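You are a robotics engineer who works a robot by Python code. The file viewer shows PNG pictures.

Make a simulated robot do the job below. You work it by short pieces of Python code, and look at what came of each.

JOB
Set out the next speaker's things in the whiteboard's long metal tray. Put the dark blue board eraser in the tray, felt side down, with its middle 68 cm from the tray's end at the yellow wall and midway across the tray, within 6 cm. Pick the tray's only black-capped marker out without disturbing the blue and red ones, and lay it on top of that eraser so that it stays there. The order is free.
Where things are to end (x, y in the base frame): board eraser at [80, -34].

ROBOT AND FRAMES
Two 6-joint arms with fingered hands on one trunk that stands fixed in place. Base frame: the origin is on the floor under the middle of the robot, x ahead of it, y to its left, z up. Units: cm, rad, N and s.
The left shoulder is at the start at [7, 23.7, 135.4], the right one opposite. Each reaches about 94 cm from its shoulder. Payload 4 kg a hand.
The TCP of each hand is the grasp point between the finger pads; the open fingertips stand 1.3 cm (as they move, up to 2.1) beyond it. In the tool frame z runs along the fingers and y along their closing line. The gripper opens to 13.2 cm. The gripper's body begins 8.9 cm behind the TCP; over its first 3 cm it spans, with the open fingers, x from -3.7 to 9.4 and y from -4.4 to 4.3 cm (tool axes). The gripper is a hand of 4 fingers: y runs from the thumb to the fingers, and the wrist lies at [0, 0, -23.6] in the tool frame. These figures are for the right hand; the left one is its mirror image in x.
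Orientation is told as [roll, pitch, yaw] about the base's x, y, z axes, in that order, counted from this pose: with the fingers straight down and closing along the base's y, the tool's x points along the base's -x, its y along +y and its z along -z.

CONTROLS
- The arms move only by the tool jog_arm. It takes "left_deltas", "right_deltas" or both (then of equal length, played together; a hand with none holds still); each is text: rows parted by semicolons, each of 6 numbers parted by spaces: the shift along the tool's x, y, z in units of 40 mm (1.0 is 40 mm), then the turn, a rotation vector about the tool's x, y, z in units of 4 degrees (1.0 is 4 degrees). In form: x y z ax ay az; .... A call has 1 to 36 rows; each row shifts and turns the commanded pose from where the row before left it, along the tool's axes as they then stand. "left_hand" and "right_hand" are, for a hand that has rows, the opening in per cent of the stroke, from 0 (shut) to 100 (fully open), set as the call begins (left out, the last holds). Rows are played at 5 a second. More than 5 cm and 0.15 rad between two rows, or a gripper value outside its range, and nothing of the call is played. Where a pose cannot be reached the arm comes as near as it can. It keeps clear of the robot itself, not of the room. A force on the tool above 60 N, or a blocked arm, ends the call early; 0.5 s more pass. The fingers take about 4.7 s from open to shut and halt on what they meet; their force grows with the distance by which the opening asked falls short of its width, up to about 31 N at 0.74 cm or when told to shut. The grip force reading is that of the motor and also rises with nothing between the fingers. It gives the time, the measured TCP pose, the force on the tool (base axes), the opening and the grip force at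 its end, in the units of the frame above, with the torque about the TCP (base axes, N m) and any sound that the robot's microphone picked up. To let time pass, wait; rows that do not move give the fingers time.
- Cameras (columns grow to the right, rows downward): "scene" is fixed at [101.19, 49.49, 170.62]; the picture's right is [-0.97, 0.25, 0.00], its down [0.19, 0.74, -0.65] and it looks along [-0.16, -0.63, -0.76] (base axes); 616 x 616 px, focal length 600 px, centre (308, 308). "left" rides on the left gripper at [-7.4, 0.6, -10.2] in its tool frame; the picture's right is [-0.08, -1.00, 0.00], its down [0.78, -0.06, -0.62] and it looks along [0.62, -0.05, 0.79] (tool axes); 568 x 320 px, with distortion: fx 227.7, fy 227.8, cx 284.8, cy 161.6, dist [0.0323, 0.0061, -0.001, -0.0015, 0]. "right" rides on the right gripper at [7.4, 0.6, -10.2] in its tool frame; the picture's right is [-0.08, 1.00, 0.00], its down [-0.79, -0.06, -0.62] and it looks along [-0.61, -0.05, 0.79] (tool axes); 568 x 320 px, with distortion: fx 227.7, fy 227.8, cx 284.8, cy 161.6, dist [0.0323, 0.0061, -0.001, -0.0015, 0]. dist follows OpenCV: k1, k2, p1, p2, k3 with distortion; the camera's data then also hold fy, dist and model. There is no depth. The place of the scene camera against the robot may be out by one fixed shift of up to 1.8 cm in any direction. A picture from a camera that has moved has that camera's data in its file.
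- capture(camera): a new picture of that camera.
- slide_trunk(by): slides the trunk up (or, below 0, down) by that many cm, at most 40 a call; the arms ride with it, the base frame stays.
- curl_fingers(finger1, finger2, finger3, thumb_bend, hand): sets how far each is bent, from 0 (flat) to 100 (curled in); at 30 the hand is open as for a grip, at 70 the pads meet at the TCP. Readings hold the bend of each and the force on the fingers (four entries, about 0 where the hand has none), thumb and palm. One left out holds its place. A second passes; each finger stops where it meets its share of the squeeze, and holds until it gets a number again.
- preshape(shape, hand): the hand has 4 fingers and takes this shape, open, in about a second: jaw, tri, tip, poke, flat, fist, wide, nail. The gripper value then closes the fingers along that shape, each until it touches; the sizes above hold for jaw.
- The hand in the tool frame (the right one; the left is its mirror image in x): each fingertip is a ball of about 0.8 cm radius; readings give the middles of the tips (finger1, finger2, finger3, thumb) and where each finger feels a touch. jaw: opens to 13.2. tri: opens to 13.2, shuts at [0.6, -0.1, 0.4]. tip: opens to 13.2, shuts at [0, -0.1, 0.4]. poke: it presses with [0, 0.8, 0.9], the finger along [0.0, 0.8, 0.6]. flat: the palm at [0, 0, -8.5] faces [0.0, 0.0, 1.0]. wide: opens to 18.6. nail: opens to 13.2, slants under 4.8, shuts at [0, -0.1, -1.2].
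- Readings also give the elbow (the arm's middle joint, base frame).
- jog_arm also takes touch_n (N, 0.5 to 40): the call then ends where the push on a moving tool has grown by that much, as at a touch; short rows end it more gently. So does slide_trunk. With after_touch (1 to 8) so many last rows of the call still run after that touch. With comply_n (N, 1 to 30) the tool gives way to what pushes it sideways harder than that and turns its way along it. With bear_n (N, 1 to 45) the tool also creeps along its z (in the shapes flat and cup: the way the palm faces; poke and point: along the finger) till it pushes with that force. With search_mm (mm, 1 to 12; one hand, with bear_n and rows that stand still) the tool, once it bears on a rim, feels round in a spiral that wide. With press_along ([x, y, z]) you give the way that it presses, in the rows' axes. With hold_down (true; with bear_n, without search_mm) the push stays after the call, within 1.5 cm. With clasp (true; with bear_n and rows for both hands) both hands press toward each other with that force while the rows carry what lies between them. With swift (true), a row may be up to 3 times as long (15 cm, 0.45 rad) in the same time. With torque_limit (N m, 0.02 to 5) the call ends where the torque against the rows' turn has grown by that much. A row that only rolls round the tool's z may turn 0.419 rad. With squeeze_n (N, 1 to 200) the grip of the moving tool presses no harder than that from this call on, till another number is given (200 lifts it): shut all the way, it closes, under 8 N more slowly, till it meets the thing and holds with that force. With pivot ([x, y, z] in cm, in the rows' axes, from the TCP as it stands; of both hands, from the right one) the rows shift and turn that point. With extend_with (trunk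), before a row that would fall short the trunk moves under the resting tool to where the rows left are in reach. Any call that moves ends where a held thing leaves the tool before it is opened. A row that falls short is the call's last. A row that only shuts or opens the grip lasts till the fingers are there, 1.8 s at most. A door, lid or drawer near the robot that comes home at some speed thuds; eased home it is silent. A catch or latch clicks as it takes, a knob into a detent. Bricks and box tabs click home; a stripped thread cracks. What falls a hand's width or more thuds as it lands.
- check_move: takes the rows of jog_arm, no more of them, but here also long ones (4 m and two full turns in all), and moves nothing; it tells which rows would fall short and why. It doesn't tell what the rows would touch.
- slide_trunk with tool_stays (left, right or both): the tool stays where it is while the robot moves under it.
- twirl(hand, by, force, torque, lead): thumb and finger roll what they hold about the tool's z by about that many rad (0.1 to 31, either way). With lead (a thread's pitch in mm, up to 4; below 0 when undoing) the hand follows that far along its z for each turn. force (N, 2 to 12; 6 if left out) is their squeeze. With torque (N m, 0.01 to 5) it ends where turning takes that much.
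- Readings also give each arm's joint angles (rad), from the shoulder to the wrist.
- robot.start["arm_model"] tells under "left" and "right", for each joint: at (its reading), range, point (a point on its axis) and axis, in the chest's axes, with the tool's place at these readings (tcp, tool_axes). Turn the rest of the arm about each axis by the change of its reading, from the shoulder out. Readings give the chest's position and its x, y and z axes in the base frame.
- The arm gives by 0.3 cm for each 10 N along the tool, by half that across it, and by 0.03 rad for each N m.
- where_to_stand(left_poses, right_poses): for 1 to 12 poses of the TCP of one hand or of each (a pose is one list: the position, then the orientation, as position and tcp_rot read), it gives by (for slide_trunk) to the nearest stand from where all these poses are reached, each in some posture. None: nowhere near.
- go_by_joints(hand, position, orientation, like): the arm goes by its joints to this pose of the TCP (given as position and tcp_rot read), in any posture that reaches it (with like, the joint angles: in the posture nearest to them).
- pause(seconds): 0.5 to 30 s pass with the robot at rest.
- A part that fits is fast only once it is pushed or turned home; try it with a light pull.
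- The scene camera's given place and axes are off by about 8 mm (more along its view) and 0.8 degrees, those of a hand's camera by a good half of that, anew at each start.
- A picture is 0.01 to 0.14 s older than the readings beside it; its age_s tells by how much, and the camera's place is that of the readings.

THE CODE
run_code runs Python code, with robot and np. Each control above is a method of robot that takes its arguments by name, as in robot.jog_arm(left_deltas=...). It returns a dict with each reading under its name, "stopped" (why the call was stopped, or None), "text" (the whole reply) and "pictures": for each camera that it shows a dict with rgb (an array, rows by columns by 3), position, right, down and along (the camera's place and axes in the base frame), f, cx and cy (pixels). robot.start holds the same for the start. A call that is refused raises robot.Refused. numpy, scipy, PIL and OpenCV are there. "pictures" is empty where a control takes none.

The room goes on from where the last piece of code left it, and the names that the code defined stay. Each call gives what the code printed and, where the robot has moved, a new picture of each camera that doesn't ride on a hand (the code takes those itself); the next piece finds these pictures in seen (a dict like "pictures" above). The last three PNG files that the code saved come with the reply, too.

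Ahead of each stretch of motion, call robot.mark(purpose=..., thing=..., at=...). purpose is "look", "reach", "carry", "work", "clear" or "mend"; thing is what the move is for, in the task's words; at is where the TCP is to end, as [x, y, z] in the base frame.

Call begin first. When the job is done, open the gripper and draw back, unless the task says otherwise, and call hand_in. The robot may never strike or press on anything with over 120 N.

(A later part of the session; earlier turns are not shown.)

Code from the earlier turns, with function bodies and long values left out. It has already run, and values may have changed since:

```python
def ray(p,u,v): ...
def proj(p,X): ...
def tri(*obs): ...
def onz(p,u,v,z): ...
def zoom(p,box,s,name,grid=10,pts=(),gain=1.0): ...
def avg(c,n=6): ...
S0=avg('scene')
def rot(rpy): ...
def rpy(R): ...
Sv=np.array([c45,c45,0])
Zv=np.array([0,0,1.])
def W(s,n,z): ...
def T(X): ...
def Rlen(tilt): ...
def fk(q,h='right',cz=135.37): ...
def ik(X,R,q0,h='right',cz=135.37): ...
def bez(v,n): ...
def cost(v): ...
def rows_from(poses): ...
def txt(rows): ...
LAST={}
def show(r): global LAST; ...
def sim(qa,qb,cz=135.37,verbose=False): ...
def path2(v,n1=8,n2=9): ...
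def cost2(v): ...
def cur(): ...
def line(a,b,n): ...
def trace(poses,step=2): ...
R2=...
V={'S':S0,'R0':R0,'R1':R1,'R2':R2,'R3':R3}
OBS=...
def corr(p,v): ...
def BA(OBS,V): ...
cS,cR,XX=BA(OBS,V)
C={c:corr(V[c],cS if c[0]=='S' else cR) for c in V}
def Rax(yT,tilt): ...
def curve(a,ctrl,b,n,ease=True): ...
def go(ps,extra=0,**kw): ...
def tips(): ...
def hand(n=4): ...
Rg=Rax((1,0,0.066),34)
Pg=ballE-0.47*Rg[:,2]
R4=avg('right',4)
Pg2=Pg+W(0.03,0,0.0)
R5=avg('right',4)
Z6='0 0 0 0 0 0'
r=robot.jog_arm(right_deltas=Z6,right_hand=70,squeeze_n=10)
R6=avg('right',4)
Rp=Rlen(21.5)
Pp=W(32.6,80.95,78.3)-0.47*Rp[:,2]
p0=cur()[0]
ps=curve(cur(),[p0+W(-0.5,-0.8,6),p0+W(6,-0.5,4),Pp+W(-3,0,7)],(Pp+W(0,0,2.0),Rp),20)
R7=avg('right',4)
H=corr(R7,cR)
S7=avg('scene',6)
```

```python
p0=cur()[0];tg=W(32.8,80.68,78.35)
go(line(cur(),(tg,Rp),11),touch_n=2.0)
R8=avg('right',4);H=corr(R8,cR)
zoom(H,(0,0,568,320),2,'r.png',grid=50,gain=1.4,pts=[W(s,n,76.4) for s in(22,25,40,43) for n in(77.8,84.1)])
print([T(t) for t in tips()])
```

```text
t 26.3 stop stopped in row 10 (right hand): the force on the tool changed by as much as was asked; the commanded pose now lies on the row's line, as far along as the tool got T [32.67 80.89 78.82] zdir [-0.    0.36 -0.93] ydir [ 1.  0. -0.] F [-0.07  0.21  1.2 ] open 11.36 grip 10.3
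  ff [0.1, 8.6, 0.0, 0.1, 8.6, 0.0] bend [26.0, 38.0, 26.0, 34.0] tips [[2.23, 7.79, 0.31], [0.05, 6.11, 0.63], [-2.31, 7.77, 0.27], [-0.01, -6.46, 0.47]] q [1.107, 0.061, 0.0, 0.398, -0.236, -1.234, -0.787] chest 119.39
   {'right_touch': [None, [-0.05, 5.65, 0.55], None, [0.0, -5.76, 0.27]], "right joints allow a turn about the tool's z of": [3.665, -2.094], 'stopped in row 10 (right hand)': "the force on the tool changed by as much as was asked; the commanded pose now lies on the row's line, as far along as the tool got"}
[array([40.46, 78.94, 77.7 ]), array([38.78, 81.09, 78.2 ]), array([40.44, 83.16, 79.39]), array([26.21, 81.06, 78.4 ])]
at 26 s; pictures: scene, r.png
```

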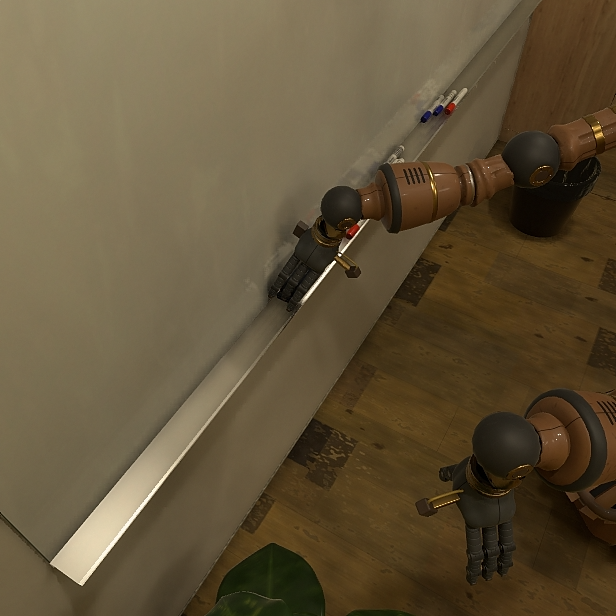

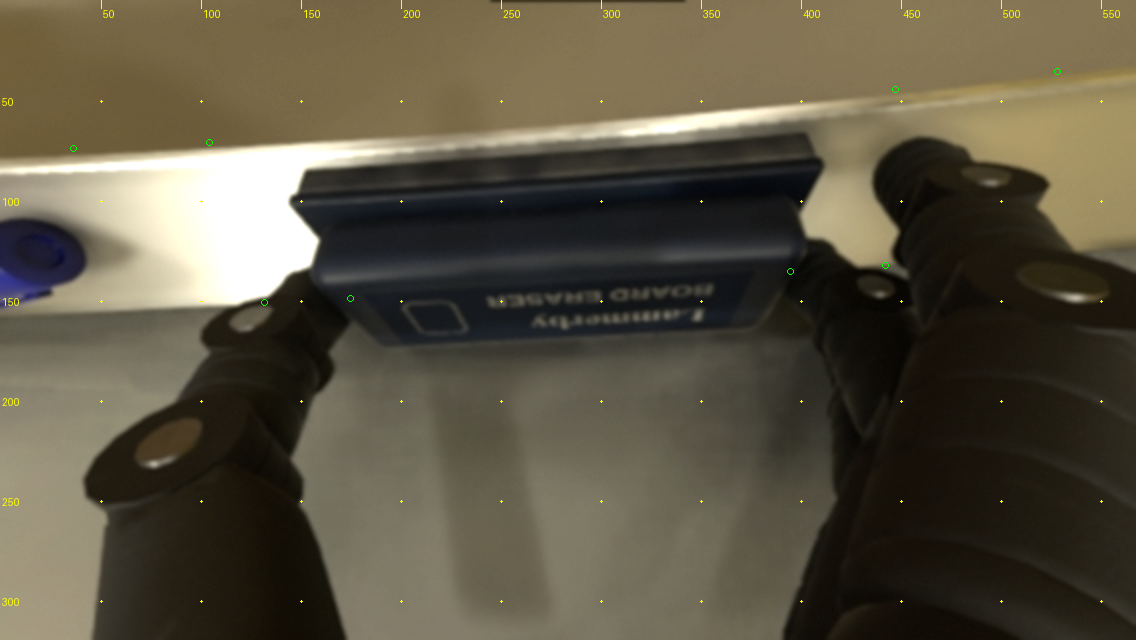

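```python
p0=cur()[0]
robot.mark(purpose='clear',thing='dark blue board eraser',at=list(p0+W(0,-1.5,5)))
r=robot.jog_arm(right_deltas=Z6,right_hand=100);show(r)
R9=avg('right',4);H=corr(R9,cR);pose9=cur()
zoom(H,(0,0,568,320),2,'r0.png',grid=50,gain=1.4)
if LAST['right_opening']>12.8:
    p0=cur()[0]
    robot.mark(purpose='reach',thing='black-capped marker',at=list(W(-8.7,79.8,79)))
    tg=W(-5,76,86.5)
    ps=curve(cur(),[p0+W(1,-1.5,7),p0+W(0,-4,8),W(10,76,87)],(tg,Rlen(22)),20)
    print(np.array([T(p) for p,R in ps])[:10])
    go(ps)
    R10=avg('right',6);H=corr(R10,cR);pose10=cur()
    zoom(H,(0,0,568,320),2,'r.png',grid=50,gain=1.3)
    S10=avg('scene',6)
    zoom(S10,(270,135,420,305),7,'a.png',gain=1.4)
```

```text
t 27.8 stop None T [32.67 80.86 78.77] zdir [-0.    0.36 -0.93] ydir [ 1.  0. -0.] F [ 0.14 -0.28  0.3 ] open 13.2 grip 0.0
  ff [0.0, 0.1, 0.0, 0.0, 0.0, 0.0] bend [2.0, 30.0, 2.0, 30.0] tips [[2.28, 10.18, -1.05], [-0.03, 7.41, 0.57], [-2.33, 10.27, -1.07], [0.03, -7.48, 0.39]] q [1.107, 0.061, 0.0, 0.398, -0.236, -1.234, -0.787] chest 119.39
   {'left_mean force': [-0.18, 0.05, 0.07], 'right_mean force': [0.2, 0.07, -0.16], "right joints allow a turn about the tool's z of": [3.665, -2.094]}
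[[32.67 80.86 78.77]
 [32.75 80.73 79.37]
 [32.84 80.53 80.16]
 [32.88 80.27 81.06]
 [32.8  79.95 81.99]
 [32.53 79.58 82.91]
 [31.94 79.17 83.76]
 [30.95 78.74 84.52]
 [29.47 78.3  85.15]
 [27.45 77.87 85.67]]
t 32.3 stop None T [-4.86 76.09 86.4 ] zdir [ 0.01  0.37 -0.93] ydir [ 1.   -0.01  0.  ] F [-0.28  0.14  0.8 ] open 13.2 grip 0.1
  ff [0.0, 0.1, 0.0, 0.0, 0.0, 0.1] bend [1.0, 30.0, 1.0, 30.0] tips [[2.31, 10.32, -1.23], [-0.03, 7.41, 0.57], [-2.34, 10.22, -1.23], [0.03, -7.48, 0.39]] q [0.009, 1.176, 0.0, 1.841, 0.866, -1.48, -0.541] chest 119.39
   {"right joints allow a turn about the tool's z of": [3.491, -2.443]}
at 32 s; pictures: scene, r0.png, r.png, a.png
```

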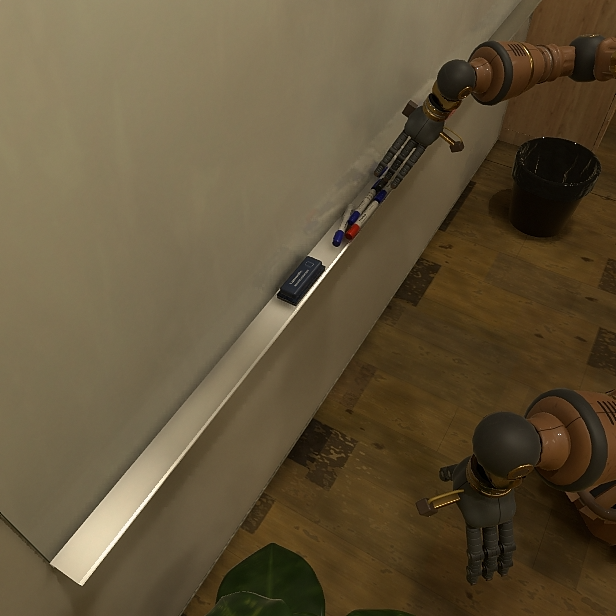

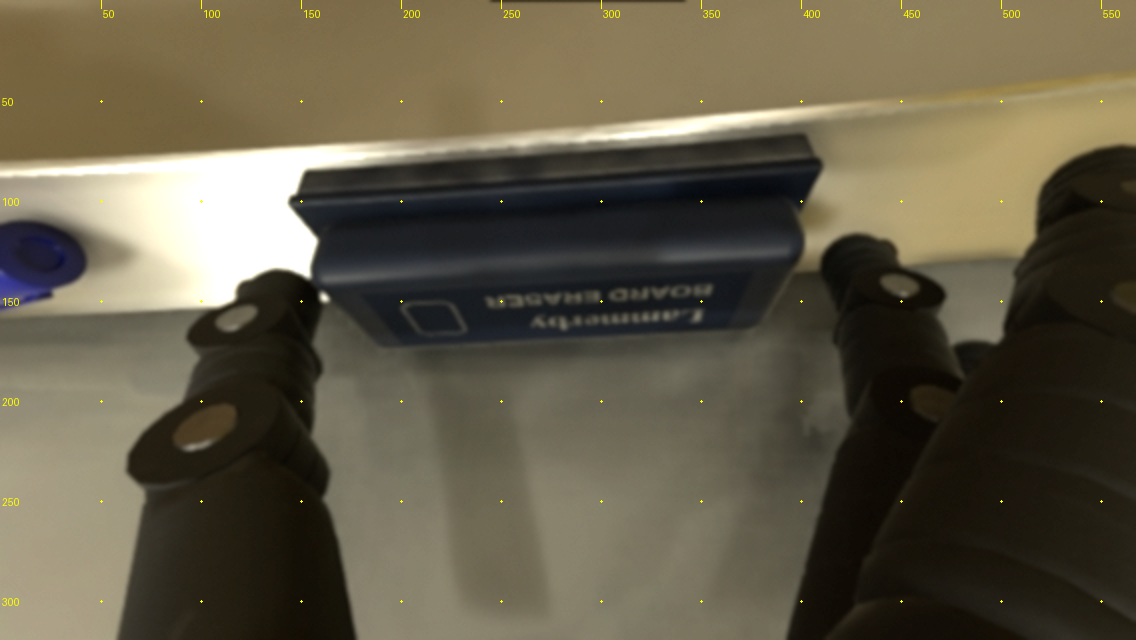

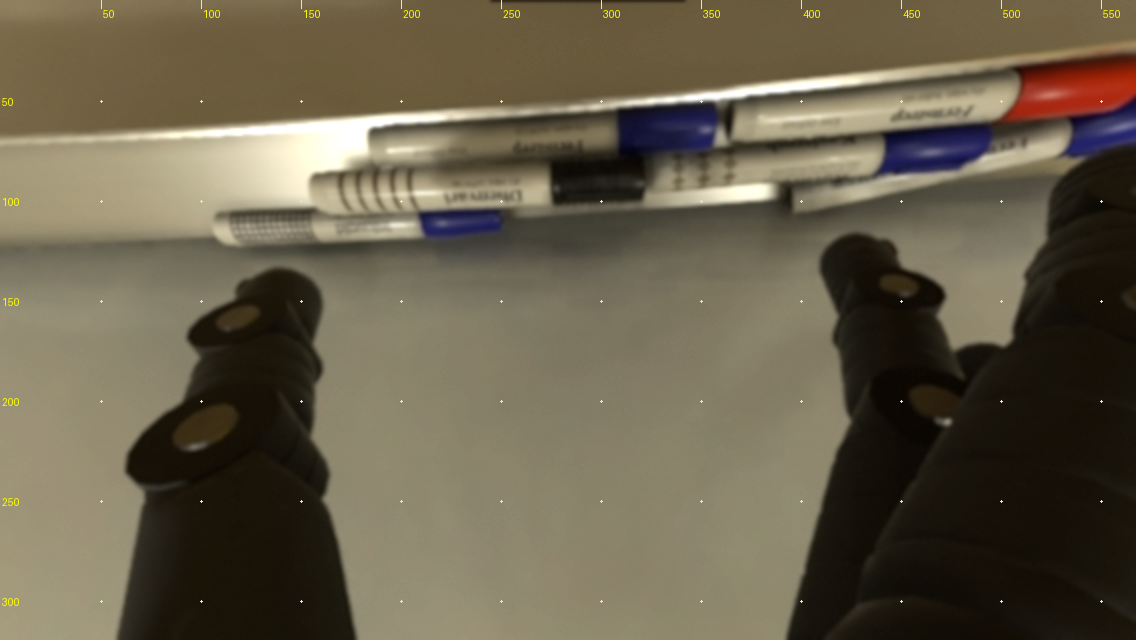

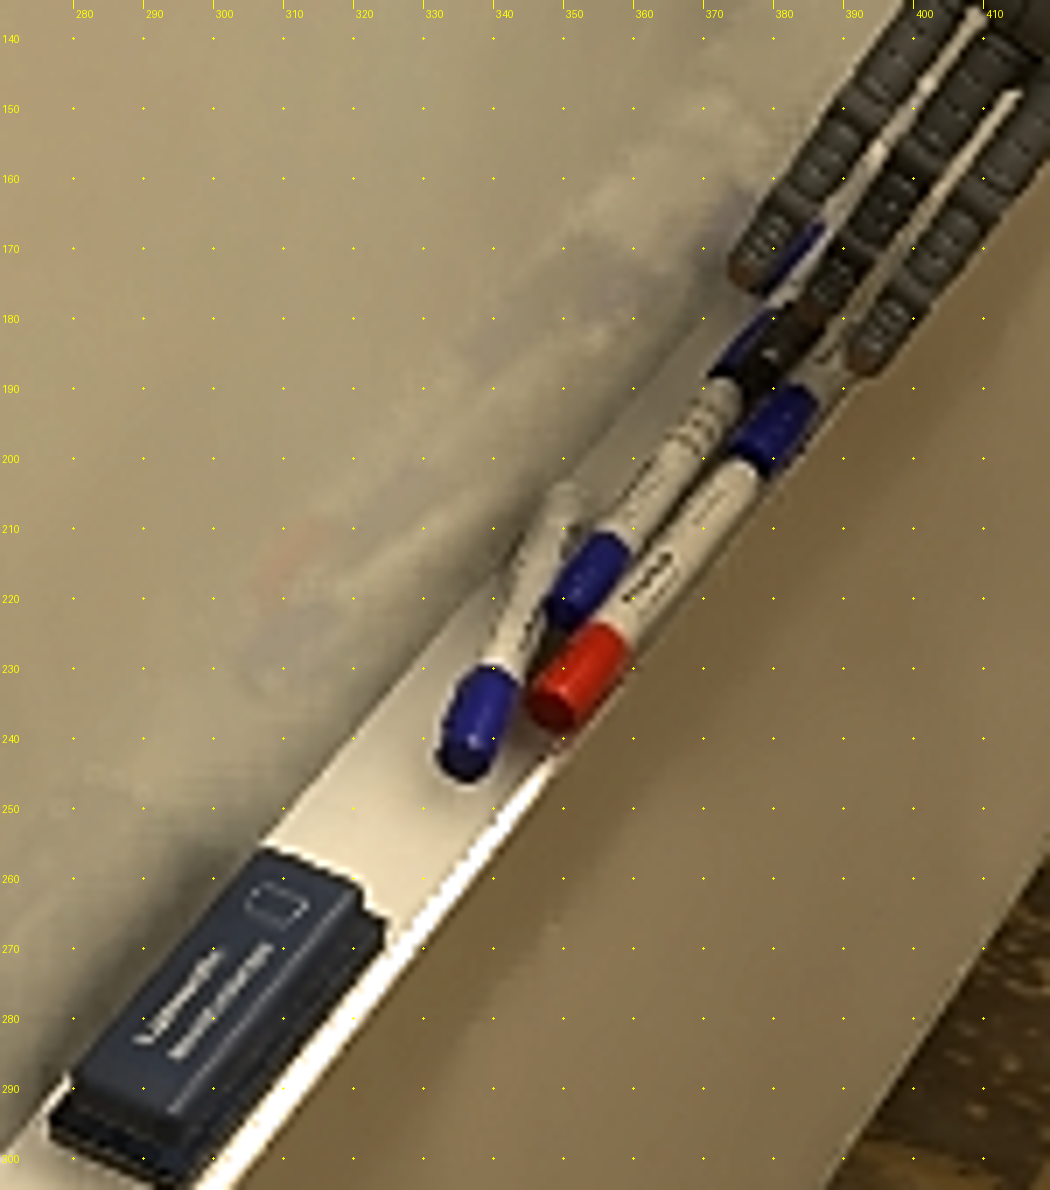

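```python
zoom(R10,(230,35,400,120),8,'a.png',gain=1.6)
zoom(R10,(95,50,265,130),8,'b.png',gain=1.3)
Smix=dict(S10);a=S10['rgb'].copy();a[:186]=S0['rgb'][:186];Smix['rgb']=a
zoom(Smix,(340,140,415,225),14,'c.png',gain=1.5,grid=5)
```

```text
at 32 s; pictures: a.png, b.png, c.png
```

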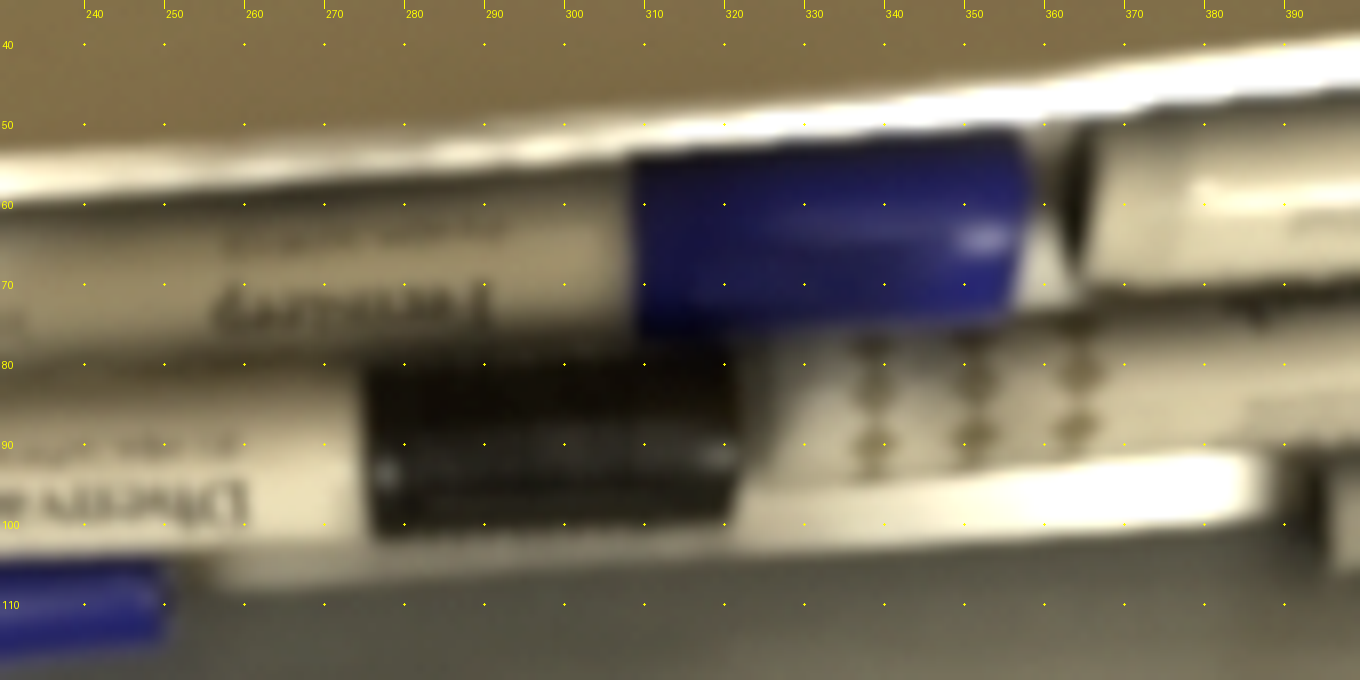

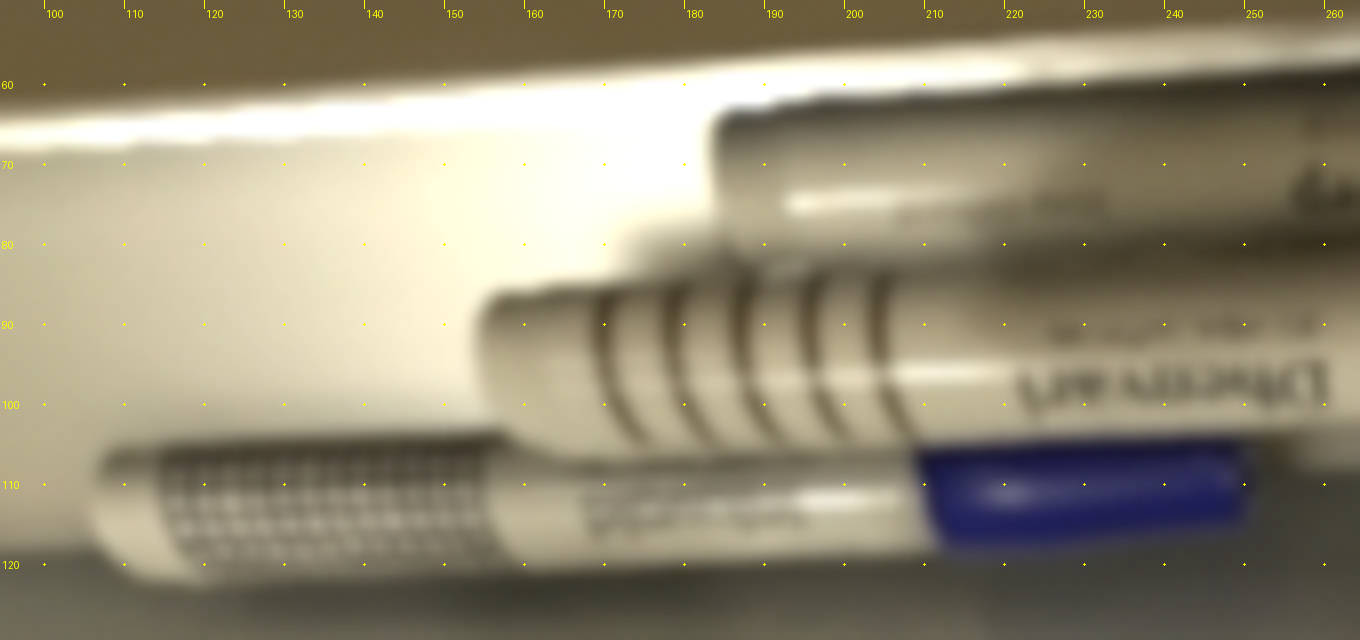

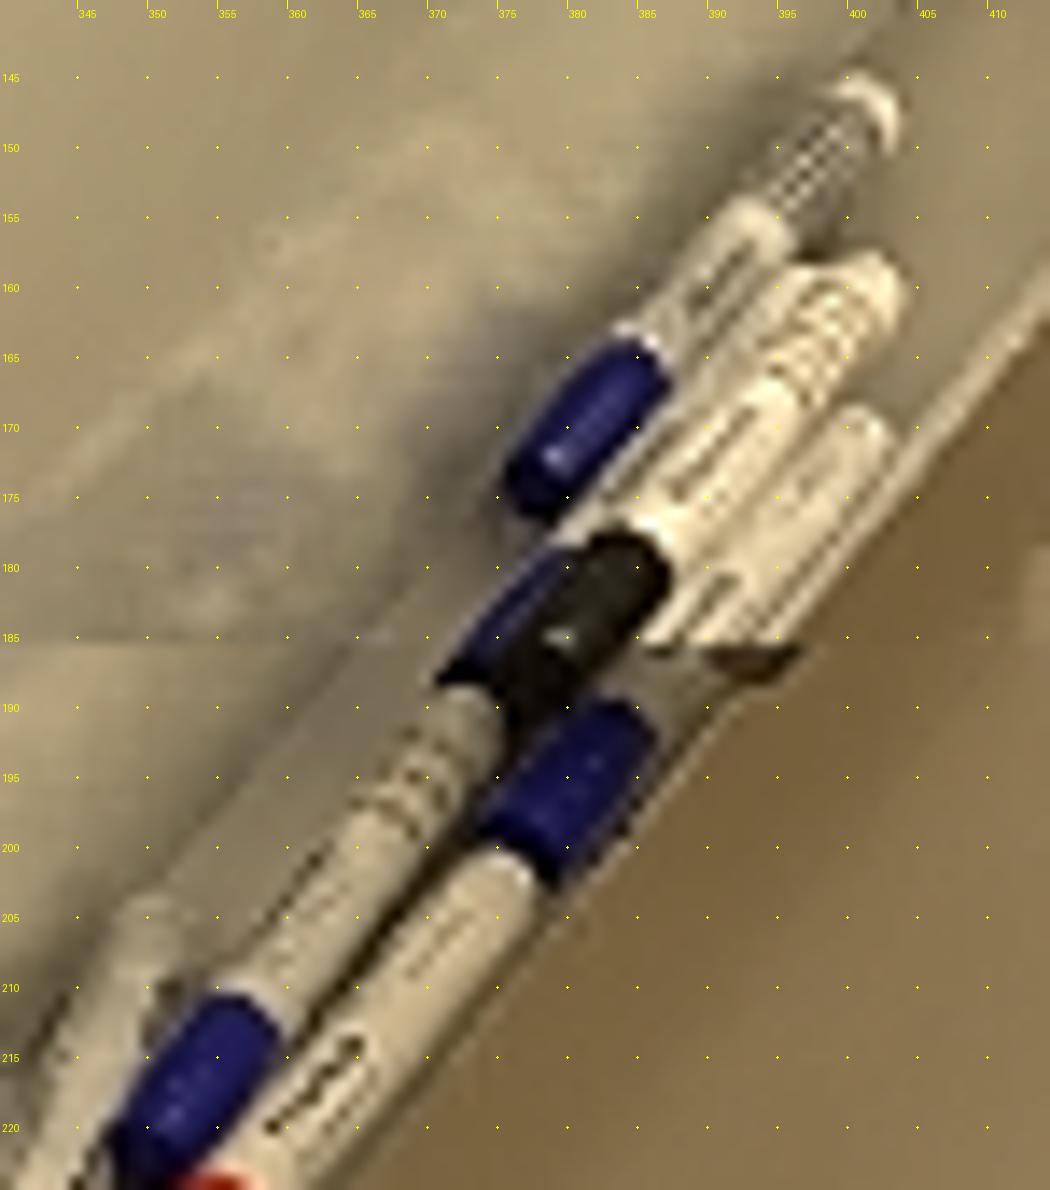

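```python
zoom(R4,(20,40,200,135),8,'a.png',gain=1.8)
zoom(R5,(0,60,180,160),8,'b.png',gain=1.8)
zoom(R2,(130,0,280,40),10,'c.png',gain=1.6)
```

```text
at 32 s; pictures: a.png, b.png, c.png
```

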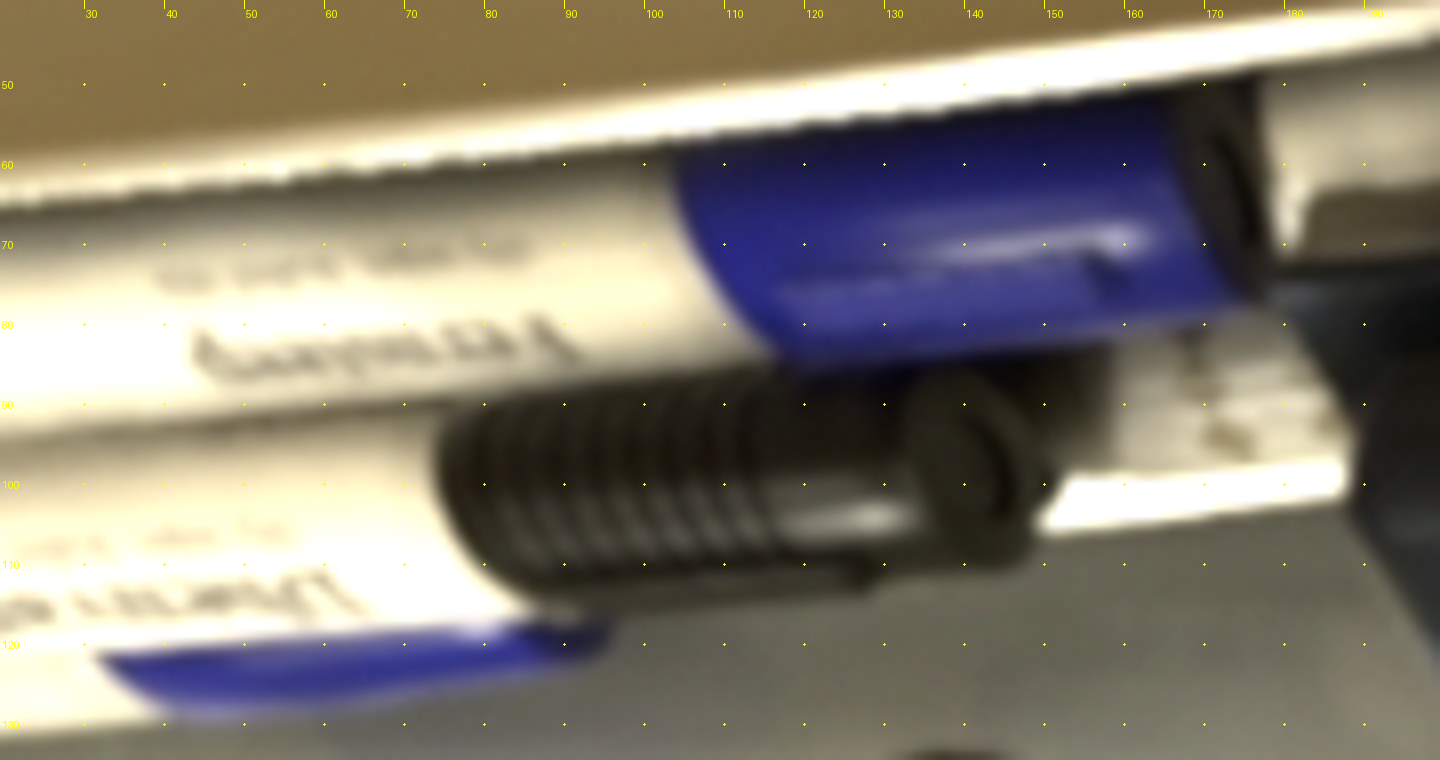

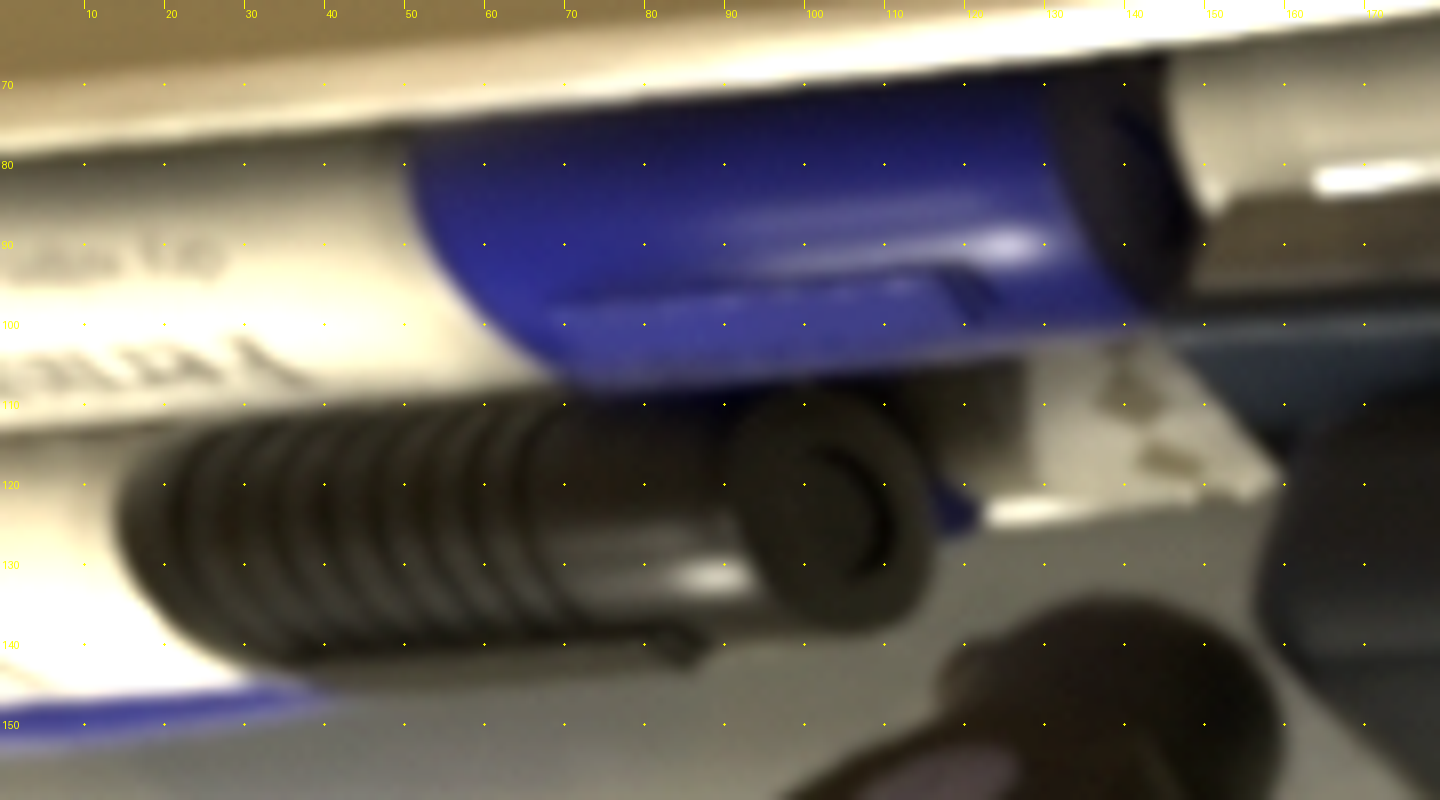

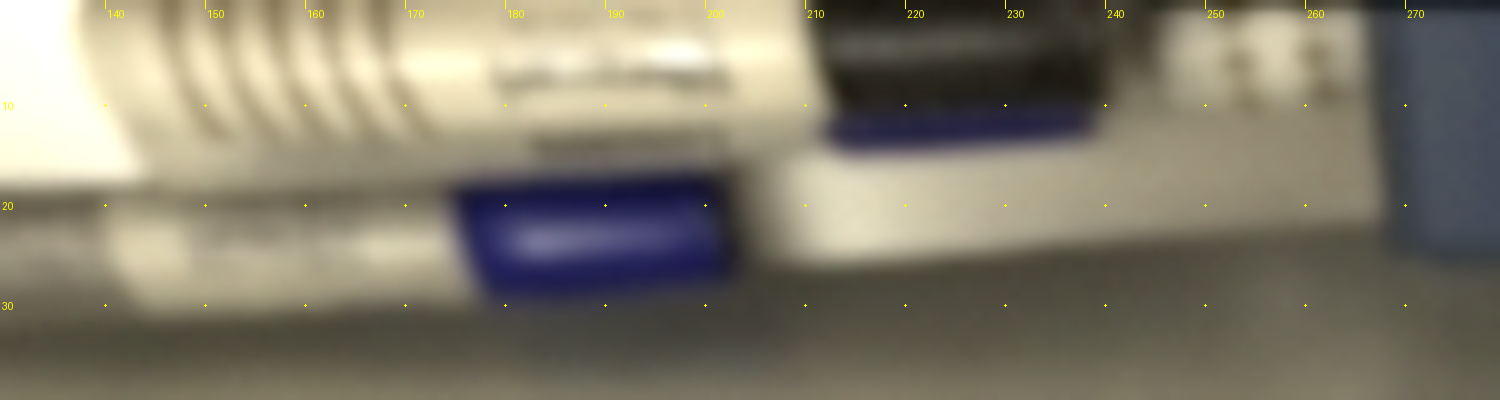

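```python
V.update({'R4':R4,'R5':R5,'R10':R10})
O2={k:dict(v) for k,v in OBS.items() if k in('logo','logo_bl','logo_br','L','B','plate_fr_right','plate_fr_left','blacktext','fronttext','blackcap','backcap')}
O2['logo'].update({'R4':(235,123),'R5':(217.5,159)})
O2['blacktext']['R10']=(241,98.3);O2['fronttext']['R10']=(273.5,73.3);O2['fronttext']['R4']=(67,83.5)
O2['bk_capend']={'R5':(103.5,123.3),'R4':(141,97.7),'R10':(320.8,89),'R3':(231,91.8),'S':(377.3,188),'R2':(239.7,3)}
O2['bk_tail']={'R10':(160.5,96.5),'R3':(105.5,96.7),'S':(401,160.5),'R0':(96,127.8),'R2':(140.5,6.5)}
O2['str_tail']={'S':(372.3,191.2),'R10':(329,85.5),'R2':(246,3.5),'R3':(241,89),'R4':(160,87.5)}
O2['str_cap']={'S':(353.3,217.5),'R10':(468,73)}
O2['fr_capend']={'R5':(140,83),'R4':(172,63),'R10':(356,61.5),'R3':(255,72),'S':(377,199.7)}
O2['fr_tail']={'R10':(187,73),'R3':(125,78.5),'S':(400.7,171.5),'R0':(125,129.5)}
O2['gr_tail']={'S':(401,147.7),'R0':(44,110.5),'R2':(112.5,25),'R3':(72,109),'R10':(111.5,113.5)}
cS,cR2,X2=BA(O2,V)
for k in X2: print(k,T(X2[k]))
C={c:corr(V[c],cS if c[0]=='S' else cR2) for c in V}
print('under',T(onz(C['S'],396.5,161,77.35)),T(onz(C['S'],374,188.3,77.45)))
def circ(p,ax,r):
    ax=ax/np.linalg.norm(ax);u=np.cross(ax,Zv);u/=np.linalg.norm(u);v=np.cross(ax,u)
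    return [p+r*(u*np.cos(a)+v*np.sin(a)) for a in np.linspace(0,2*np.pi,20,endpoint=False)]
axb=X2['bk_capend']-X2['bk_tail'];print('len',np.linalg.norm(axb))
pp=circ(X2['bk_capend'],axb,.9)+circ(X2['bk_tail'],axb,.88)+circ(X2['str_tail'],Sv,.85)+circ(X2['fr_capend'],Sv,.9)+circ(X2['fr_tail'],Sv,.85)
zoom(C['R10'],(140,35,400,125),5,'a.png',gain=1.5,pts=pp,grid=0)
zoom(C['R5'],(0,60,180,160),6,'b.png',gain=1.8,pts=pp,grid=0)
zoom(corr(Smix,cS),(355,150,415,210),14,'c.png',gain=1.5,pts=pp,grid=0)
```

```text
cams [ 0.51  0.73  0.09 -0.05  0.11 -0.14  0.29  0.4   1.15 -0.16 -0.35 -0.23] rms 0.5767884737202751
logo [ 4.63 79.8  81.58]
logo_bl [ 4.05 80.64 81.69]
logo_br [ 5.26 80.61 81.8 ]
L [11.35 80.34 82.15]
B [11.3  79.15 81.91]
plate_fr_right [ 1.88 78.27 78.54]
plate_fr_left [13.98 77.95 79.86]
blackcap [-3.72 80.12 78.43]
blacktext [-8.25 79.83 79.26]
fronttext [-5.53 78.77 77.93]
backcap [-10.11  82.96  77.43]
bk_capend [-1.79 80.11 78.59]
bk_tail [-15.3   80.05  78.23]
str_tail [-0.98 80.85 77.43]
str_cap [10.   80.38 77.9 ]
fr_capend [ 1.  78.8 77.3]
fr_tail [-12.51  78.71  77.21]
gr_tail [-21.83  82.84  77.16]
under [-15.58  81.3   77.35] [-2.58 81.27 77.45]
len 13.510866984614413
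at 32 s; pictures: a.png, b.png, c.png
```

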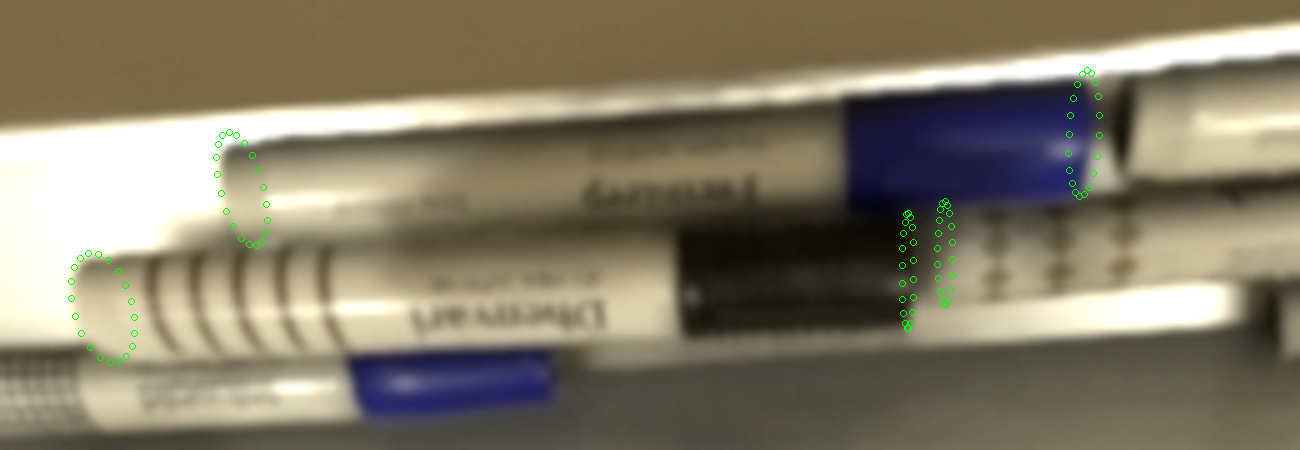

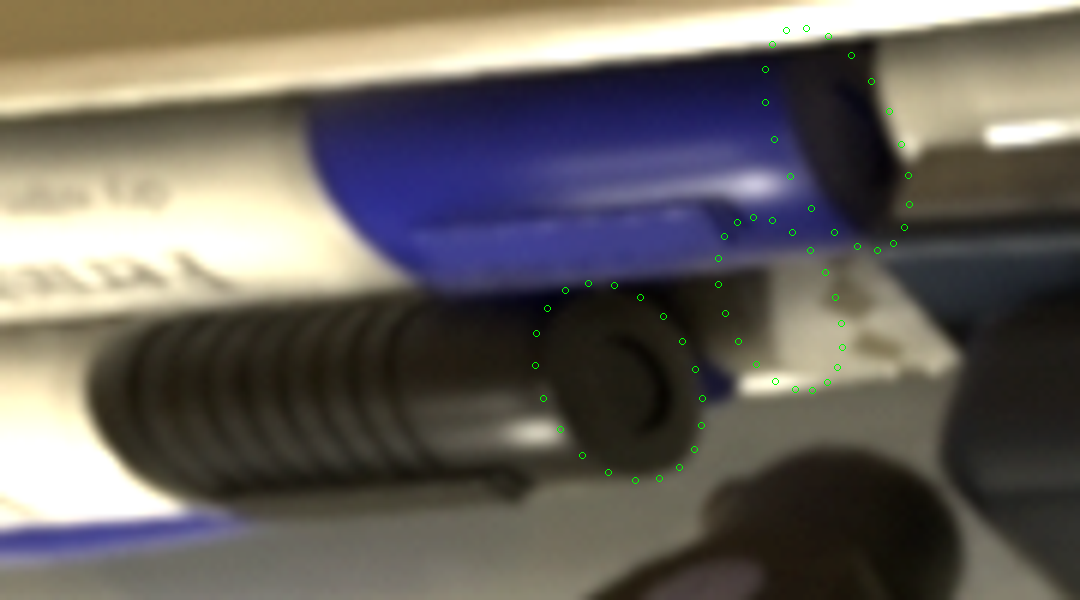

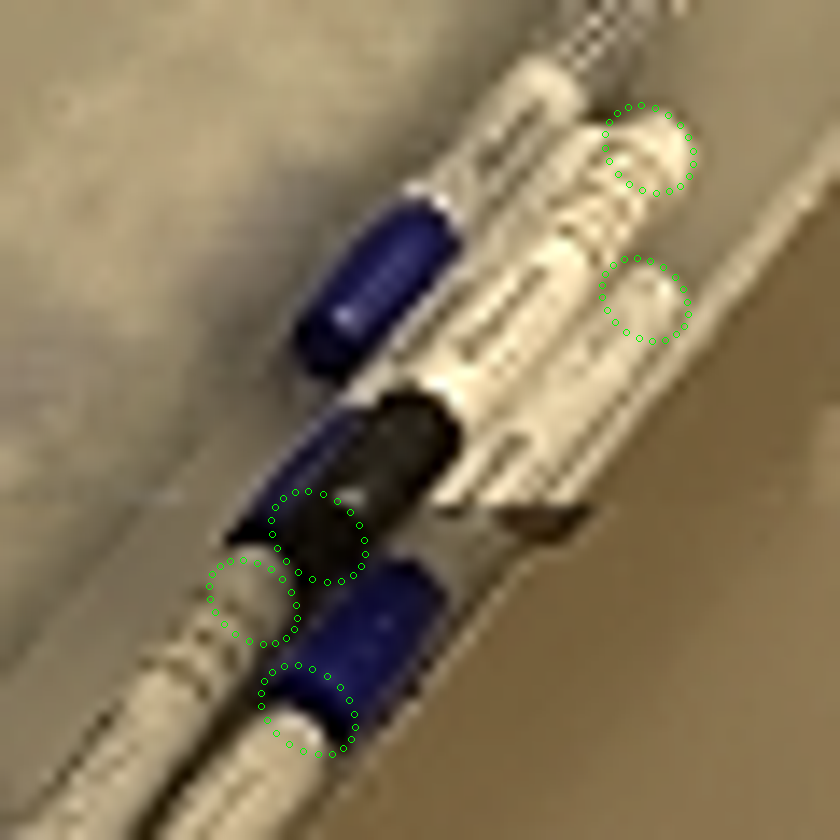

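```python
cR=(cR+cR2*2)/3
Rk=Rax((1,0.0,0.036),22)
midK=W(-8.55,80.03,78.82);Pk=midK-Rk@np.array([0,-0.07,0.41]);print(T(Pk))
robot.mark(purpose='reach',thing='black-capped marker',at=list(Pk))
r=robot.curl_fingers(finger1=0,finger2=17,finger3=0,thumb_bend=17,hand='right');show(r)
pre=Pk+W(0,-0.4,1.7)
ps=curve(cur(),[Pk+W(0,-1.3,4.5)],(pre,Rk),8);trace(ps)
go(ps)
R11=avg('right',6);H=corr(R11,cR2);pose11=cur()
zoom(H,(0,0,568,320),2,'r.png',grid=50,gain=1.5,pts=pp+tips())
print([T(t) for t in tips()])
```

```text
[-8.49 79.88 79.2 ]
t 33.2 stop None T [-4.86 76.1  86.35] zdir [ 0.    0.37 -0.93] ydir [ 1.   -0.01  0.  ] F [ 0.64 -0.07  0.1 ] open 17.86 grip 0.1
  ff [0.0, 0.0, 0.0, 0.1, 0.0, 0.1] bend [0.0, 18.0, 0.0, 24.0] tips [[2.23, 10.27, -1.35], [0.02, 8.62, -0.07], [-2.29, 10.26, -1.28], [0.02, -8.86, -0.41]] q [0.01, 1.175, 0.0, 1.841, 0.864, -1.48, -0.543] chest 119.4
   {'left_mean force': [-0.04, -0.09, -0.34], 'right_mean force': [0.05, 0.0, 0.46]}
0 [-4.86 76.1  86.35] [ 0.02  1.16  0.    1.84  0.86 -1.49 -0.55] 0.0 80.3
2 [-6.11 76.98 85.34] [-0.03  1.21  0.    1.8   0.89 -1.41 -0.55] 0.0 81.2
4 [-7.59 78.18 83.66] [-0.07  1.23  0.    1.75  0.91 -1.32 -0.58] 0.0 82.4
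6 [-8.36 79.08 81.96] [-0.08  1.2   0.    1.69  0.9  -1.28 -0.62] 0.0 83.3
8 [-8.49 79.48 80.9 ] [-0.07  1.16  0.    1.66  0.88 -1.27 -0.65] 0.0 83.7
t 35.5 stop None T [-8.53 79.34 81.  ] zdir [ 0.03  0.37 -0.93] ydir [ 1.   -0.    0.03] F [-0.42  0.42 -0.4 ] open 17.71 grip 0.1
  ff [0.0, 0.0, 0.0, 0.0, 0.0, 0.1] bend [0.0, 17.0, 0.0, 9.0] tips [[2.23, 10.27, -1.35], [-0.04, 8.84, -0.14], [-2.29, 10.26, -1.28], [-0.07, -8.68, -0.26]] q [-0.079, 1.178, 0.0, 1.672, 0.887, -1.265, -0.639] chest 119.4
   {"right joints allow a turn about the tool's z of": [3.491, -2.269]}
[array([ 1.71, 76.72, 81.77]), array([ 0.3 , 79.28, 81.45]), array([ 1.66, 80.94, 83.4 ]), array([-17.21,  79.34,  80.97])]
at 36 s; pictures: scene, r.png
```

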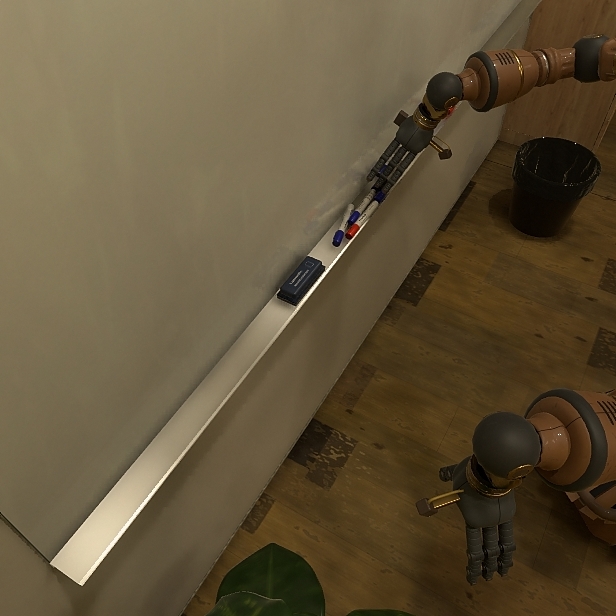

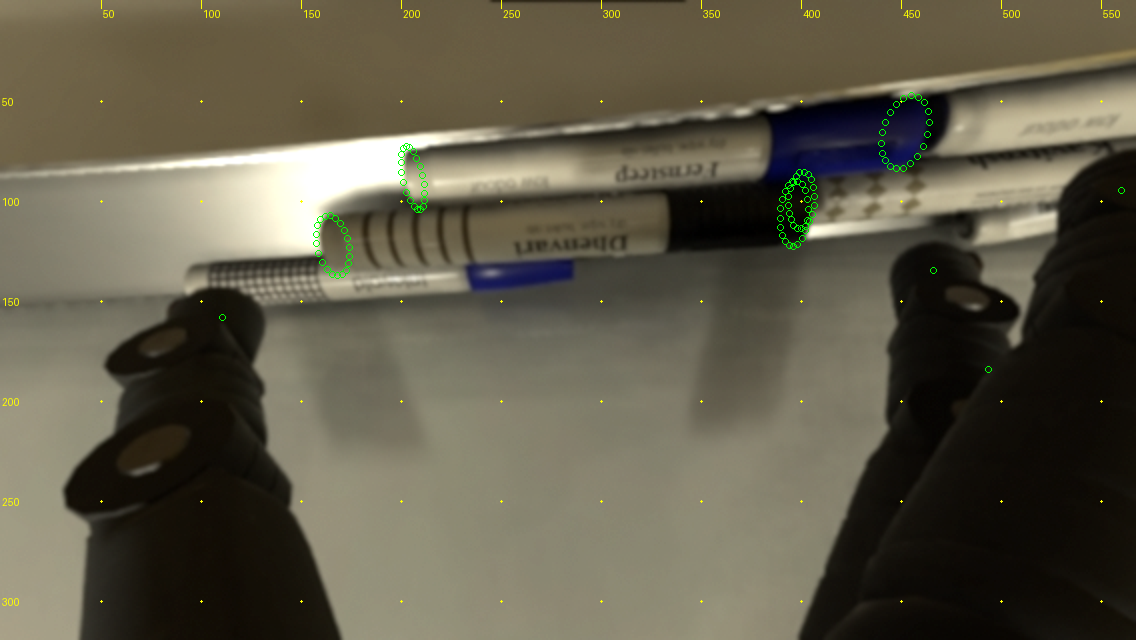

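```python
go(curve(cur(),[],(Pk,Rk),5),touch_n=3)
R12=avg('right',6);H=corr(R12,cR2);pose12=cur()
p,R=cur()
fut=[p+R@np.array([0,7.55,0.48]),p+R@np.array([0,-7.7,0.33])]
zoom(H,(80,50,520,210),3,'r.png',grid=20,gain=1.9,pts=pp[:40]+tips()+fut)
print([T(t) for t in tips()],[T(t) for t in fut])
S12=avg('scene',4);zoom(corr(S12,cS),(350,140,420,215),13,'a.png',gain=1.9,pts=tips(),grid=0)
```

```text
t 36.9 stop None T [-8.51 79.96 79.18] zdir [ 0.03  0.37 -0.93] ydir [1.   0.   0.03] F [ 0.57 -0.14 -0.3 ] open 17.71 grip 0.1
  ff [0.0, 0.0, 0.1, 0.0, 0.0, 0.0] bend [0.0, 17.0, 0.0, 9.0] tips [[2.23, 10.27, -1.35], [-0.04, 8.84, -0.14], [-2.29, 10.26, -1.28], [-0.07, -8.68, -0.26]] q [-0.04, 1.101, 0.0, 1.627, 0.826, -1.281, -0.681] chest 119.4
   {"right joints allow a turn about the tool's z of": [3.665, -2.269]}
[array([ 1.75, 77.44, 79.92]), array([ 0.32, 79.99, 79.6 ]), array([ 1.67, 81.65, 81.55]), array([-17.2 ,  79.88,  79.17])] [array([-0.95, 80.18, 78.97]), array([-16.2 ,  80.05,  78.63])]
at 37 s; pictures: scene, r.png, a.png
```

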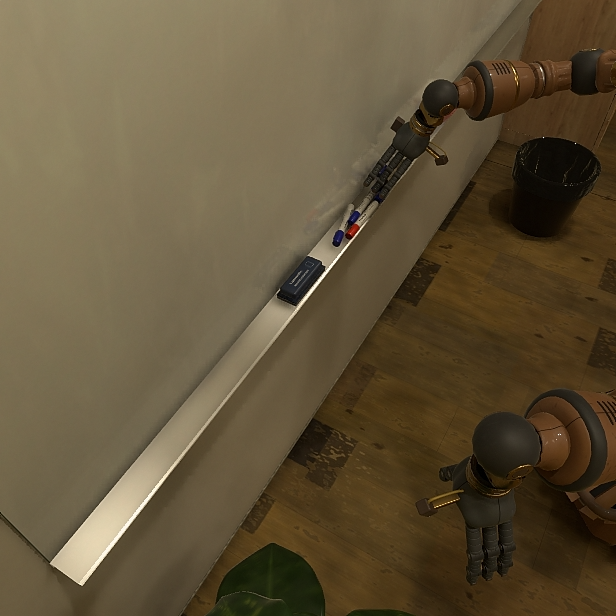

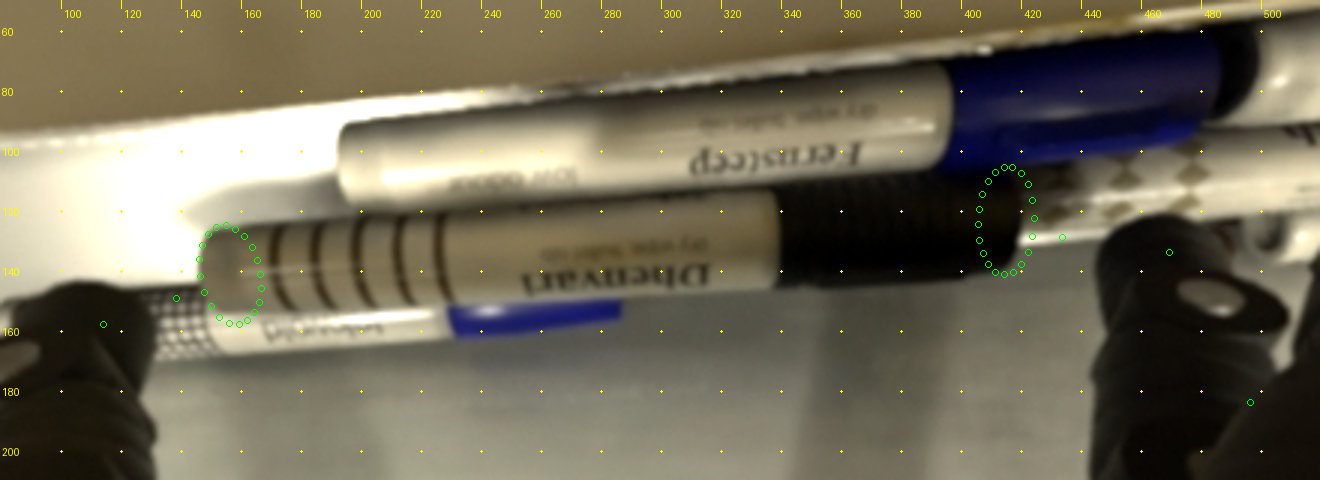

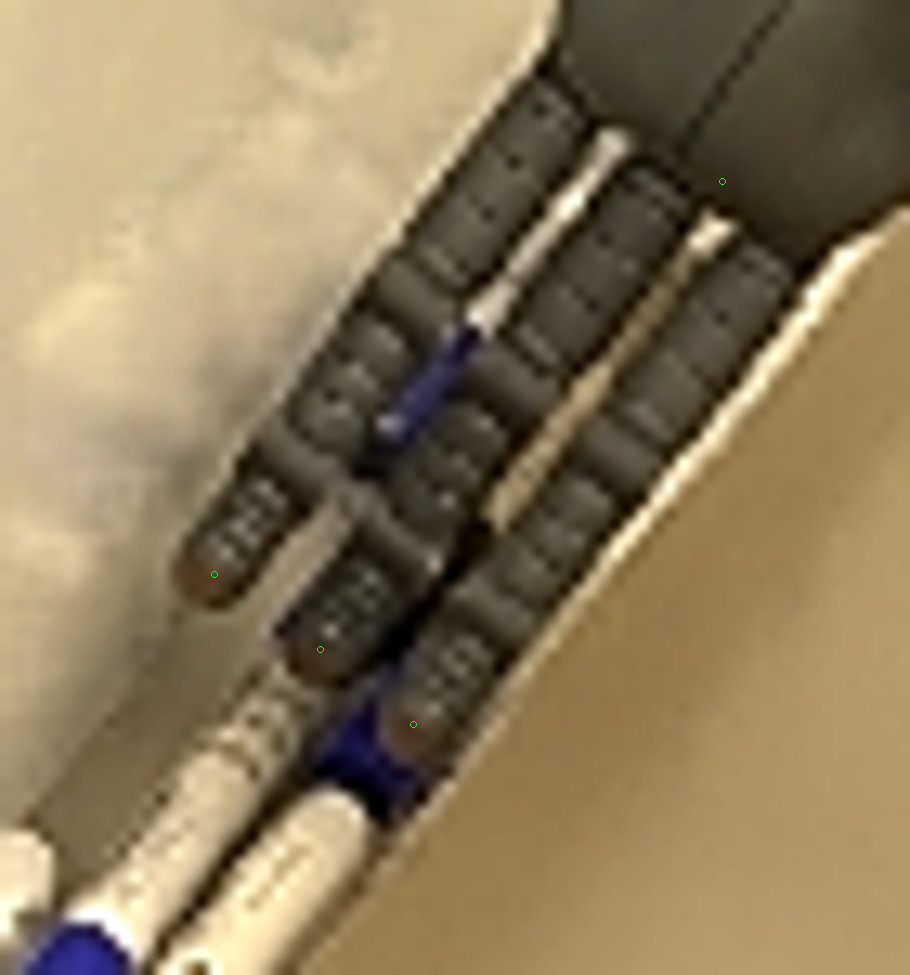

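```python
p,R=cur()
go(line((p,R),(p+W(-0.03,-0.13,-0.09),R),1))
r=robot.curl_fingers(finger2=37,thumb_bend=37,hand='right');show(r)
R13=avg('right',6);H=corr(R13,cR2);pose13=cur()
zoom(H,(80,50,520,210),3,'r.png',grid=20,gain=1.9,pts=pp[:40]+tips())
print([T(t) for t in tips()])
```

```text
t 37.5 stop None T [-8.54 79.76 79.  ] zdir [ 0.03  0.37 -0.93] ydir [1.   0.   0.03] F [-0.42  0.28 -0.5 ] open 17.71 grip 0.1
  ff [0.0, 0.1, 0.1, 0.0, 0.0, 0.1] bend [0.0, 17.0, 0.0, 9.0] tips [[2.23, 10.27, -1.35], [-0.04, 8.84, -0.14], [-2.29, 10.26, -1.28], [-0.07, -8.68, -0.26]] q [-0.047, 1.105, 0.0, 1.63, 0.829, -1.276, -0.675] chest 119.4
   {"right joints allow a turn about the tool's z of": [3.665, -2.269]}
t 38.7 stop None T [-8.53 79.77 79.  ] zdir [ 0.03  0.37 -0.93] ydir [1.   0.   0.03] F [0.57 0.42 0.  ] open 17.08 grip 0.1
  ff [0.0, 0.1, 0.0, 0.0, 0.1, 0.0] bend [0.0, 26.0, 0.0, 32.0] tips [[2.23, 10.27, -1.35], [-0.04, 7.86, 0.28], [-2.29, 10.26, -1.28], [-0.01, -8.03, -0.02]] q [-0.047, 1.105, 0.0, 1.63, 0.829, -1.276, -0.675] chest 119.4
   {'left_mean force': [0.03, 0.15, -0.25], 'right_mean force': [-0.04, 0.08, 0.0]}
[array([ 1.73, 77.25, 79.74]), array([-0.67, 79.95, 79.  ]), array([ 1.65, 81.46, 81.37]), array([-16.56,  79.73,  78.77])]
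at 39 s; pictures: scene, r.png
```

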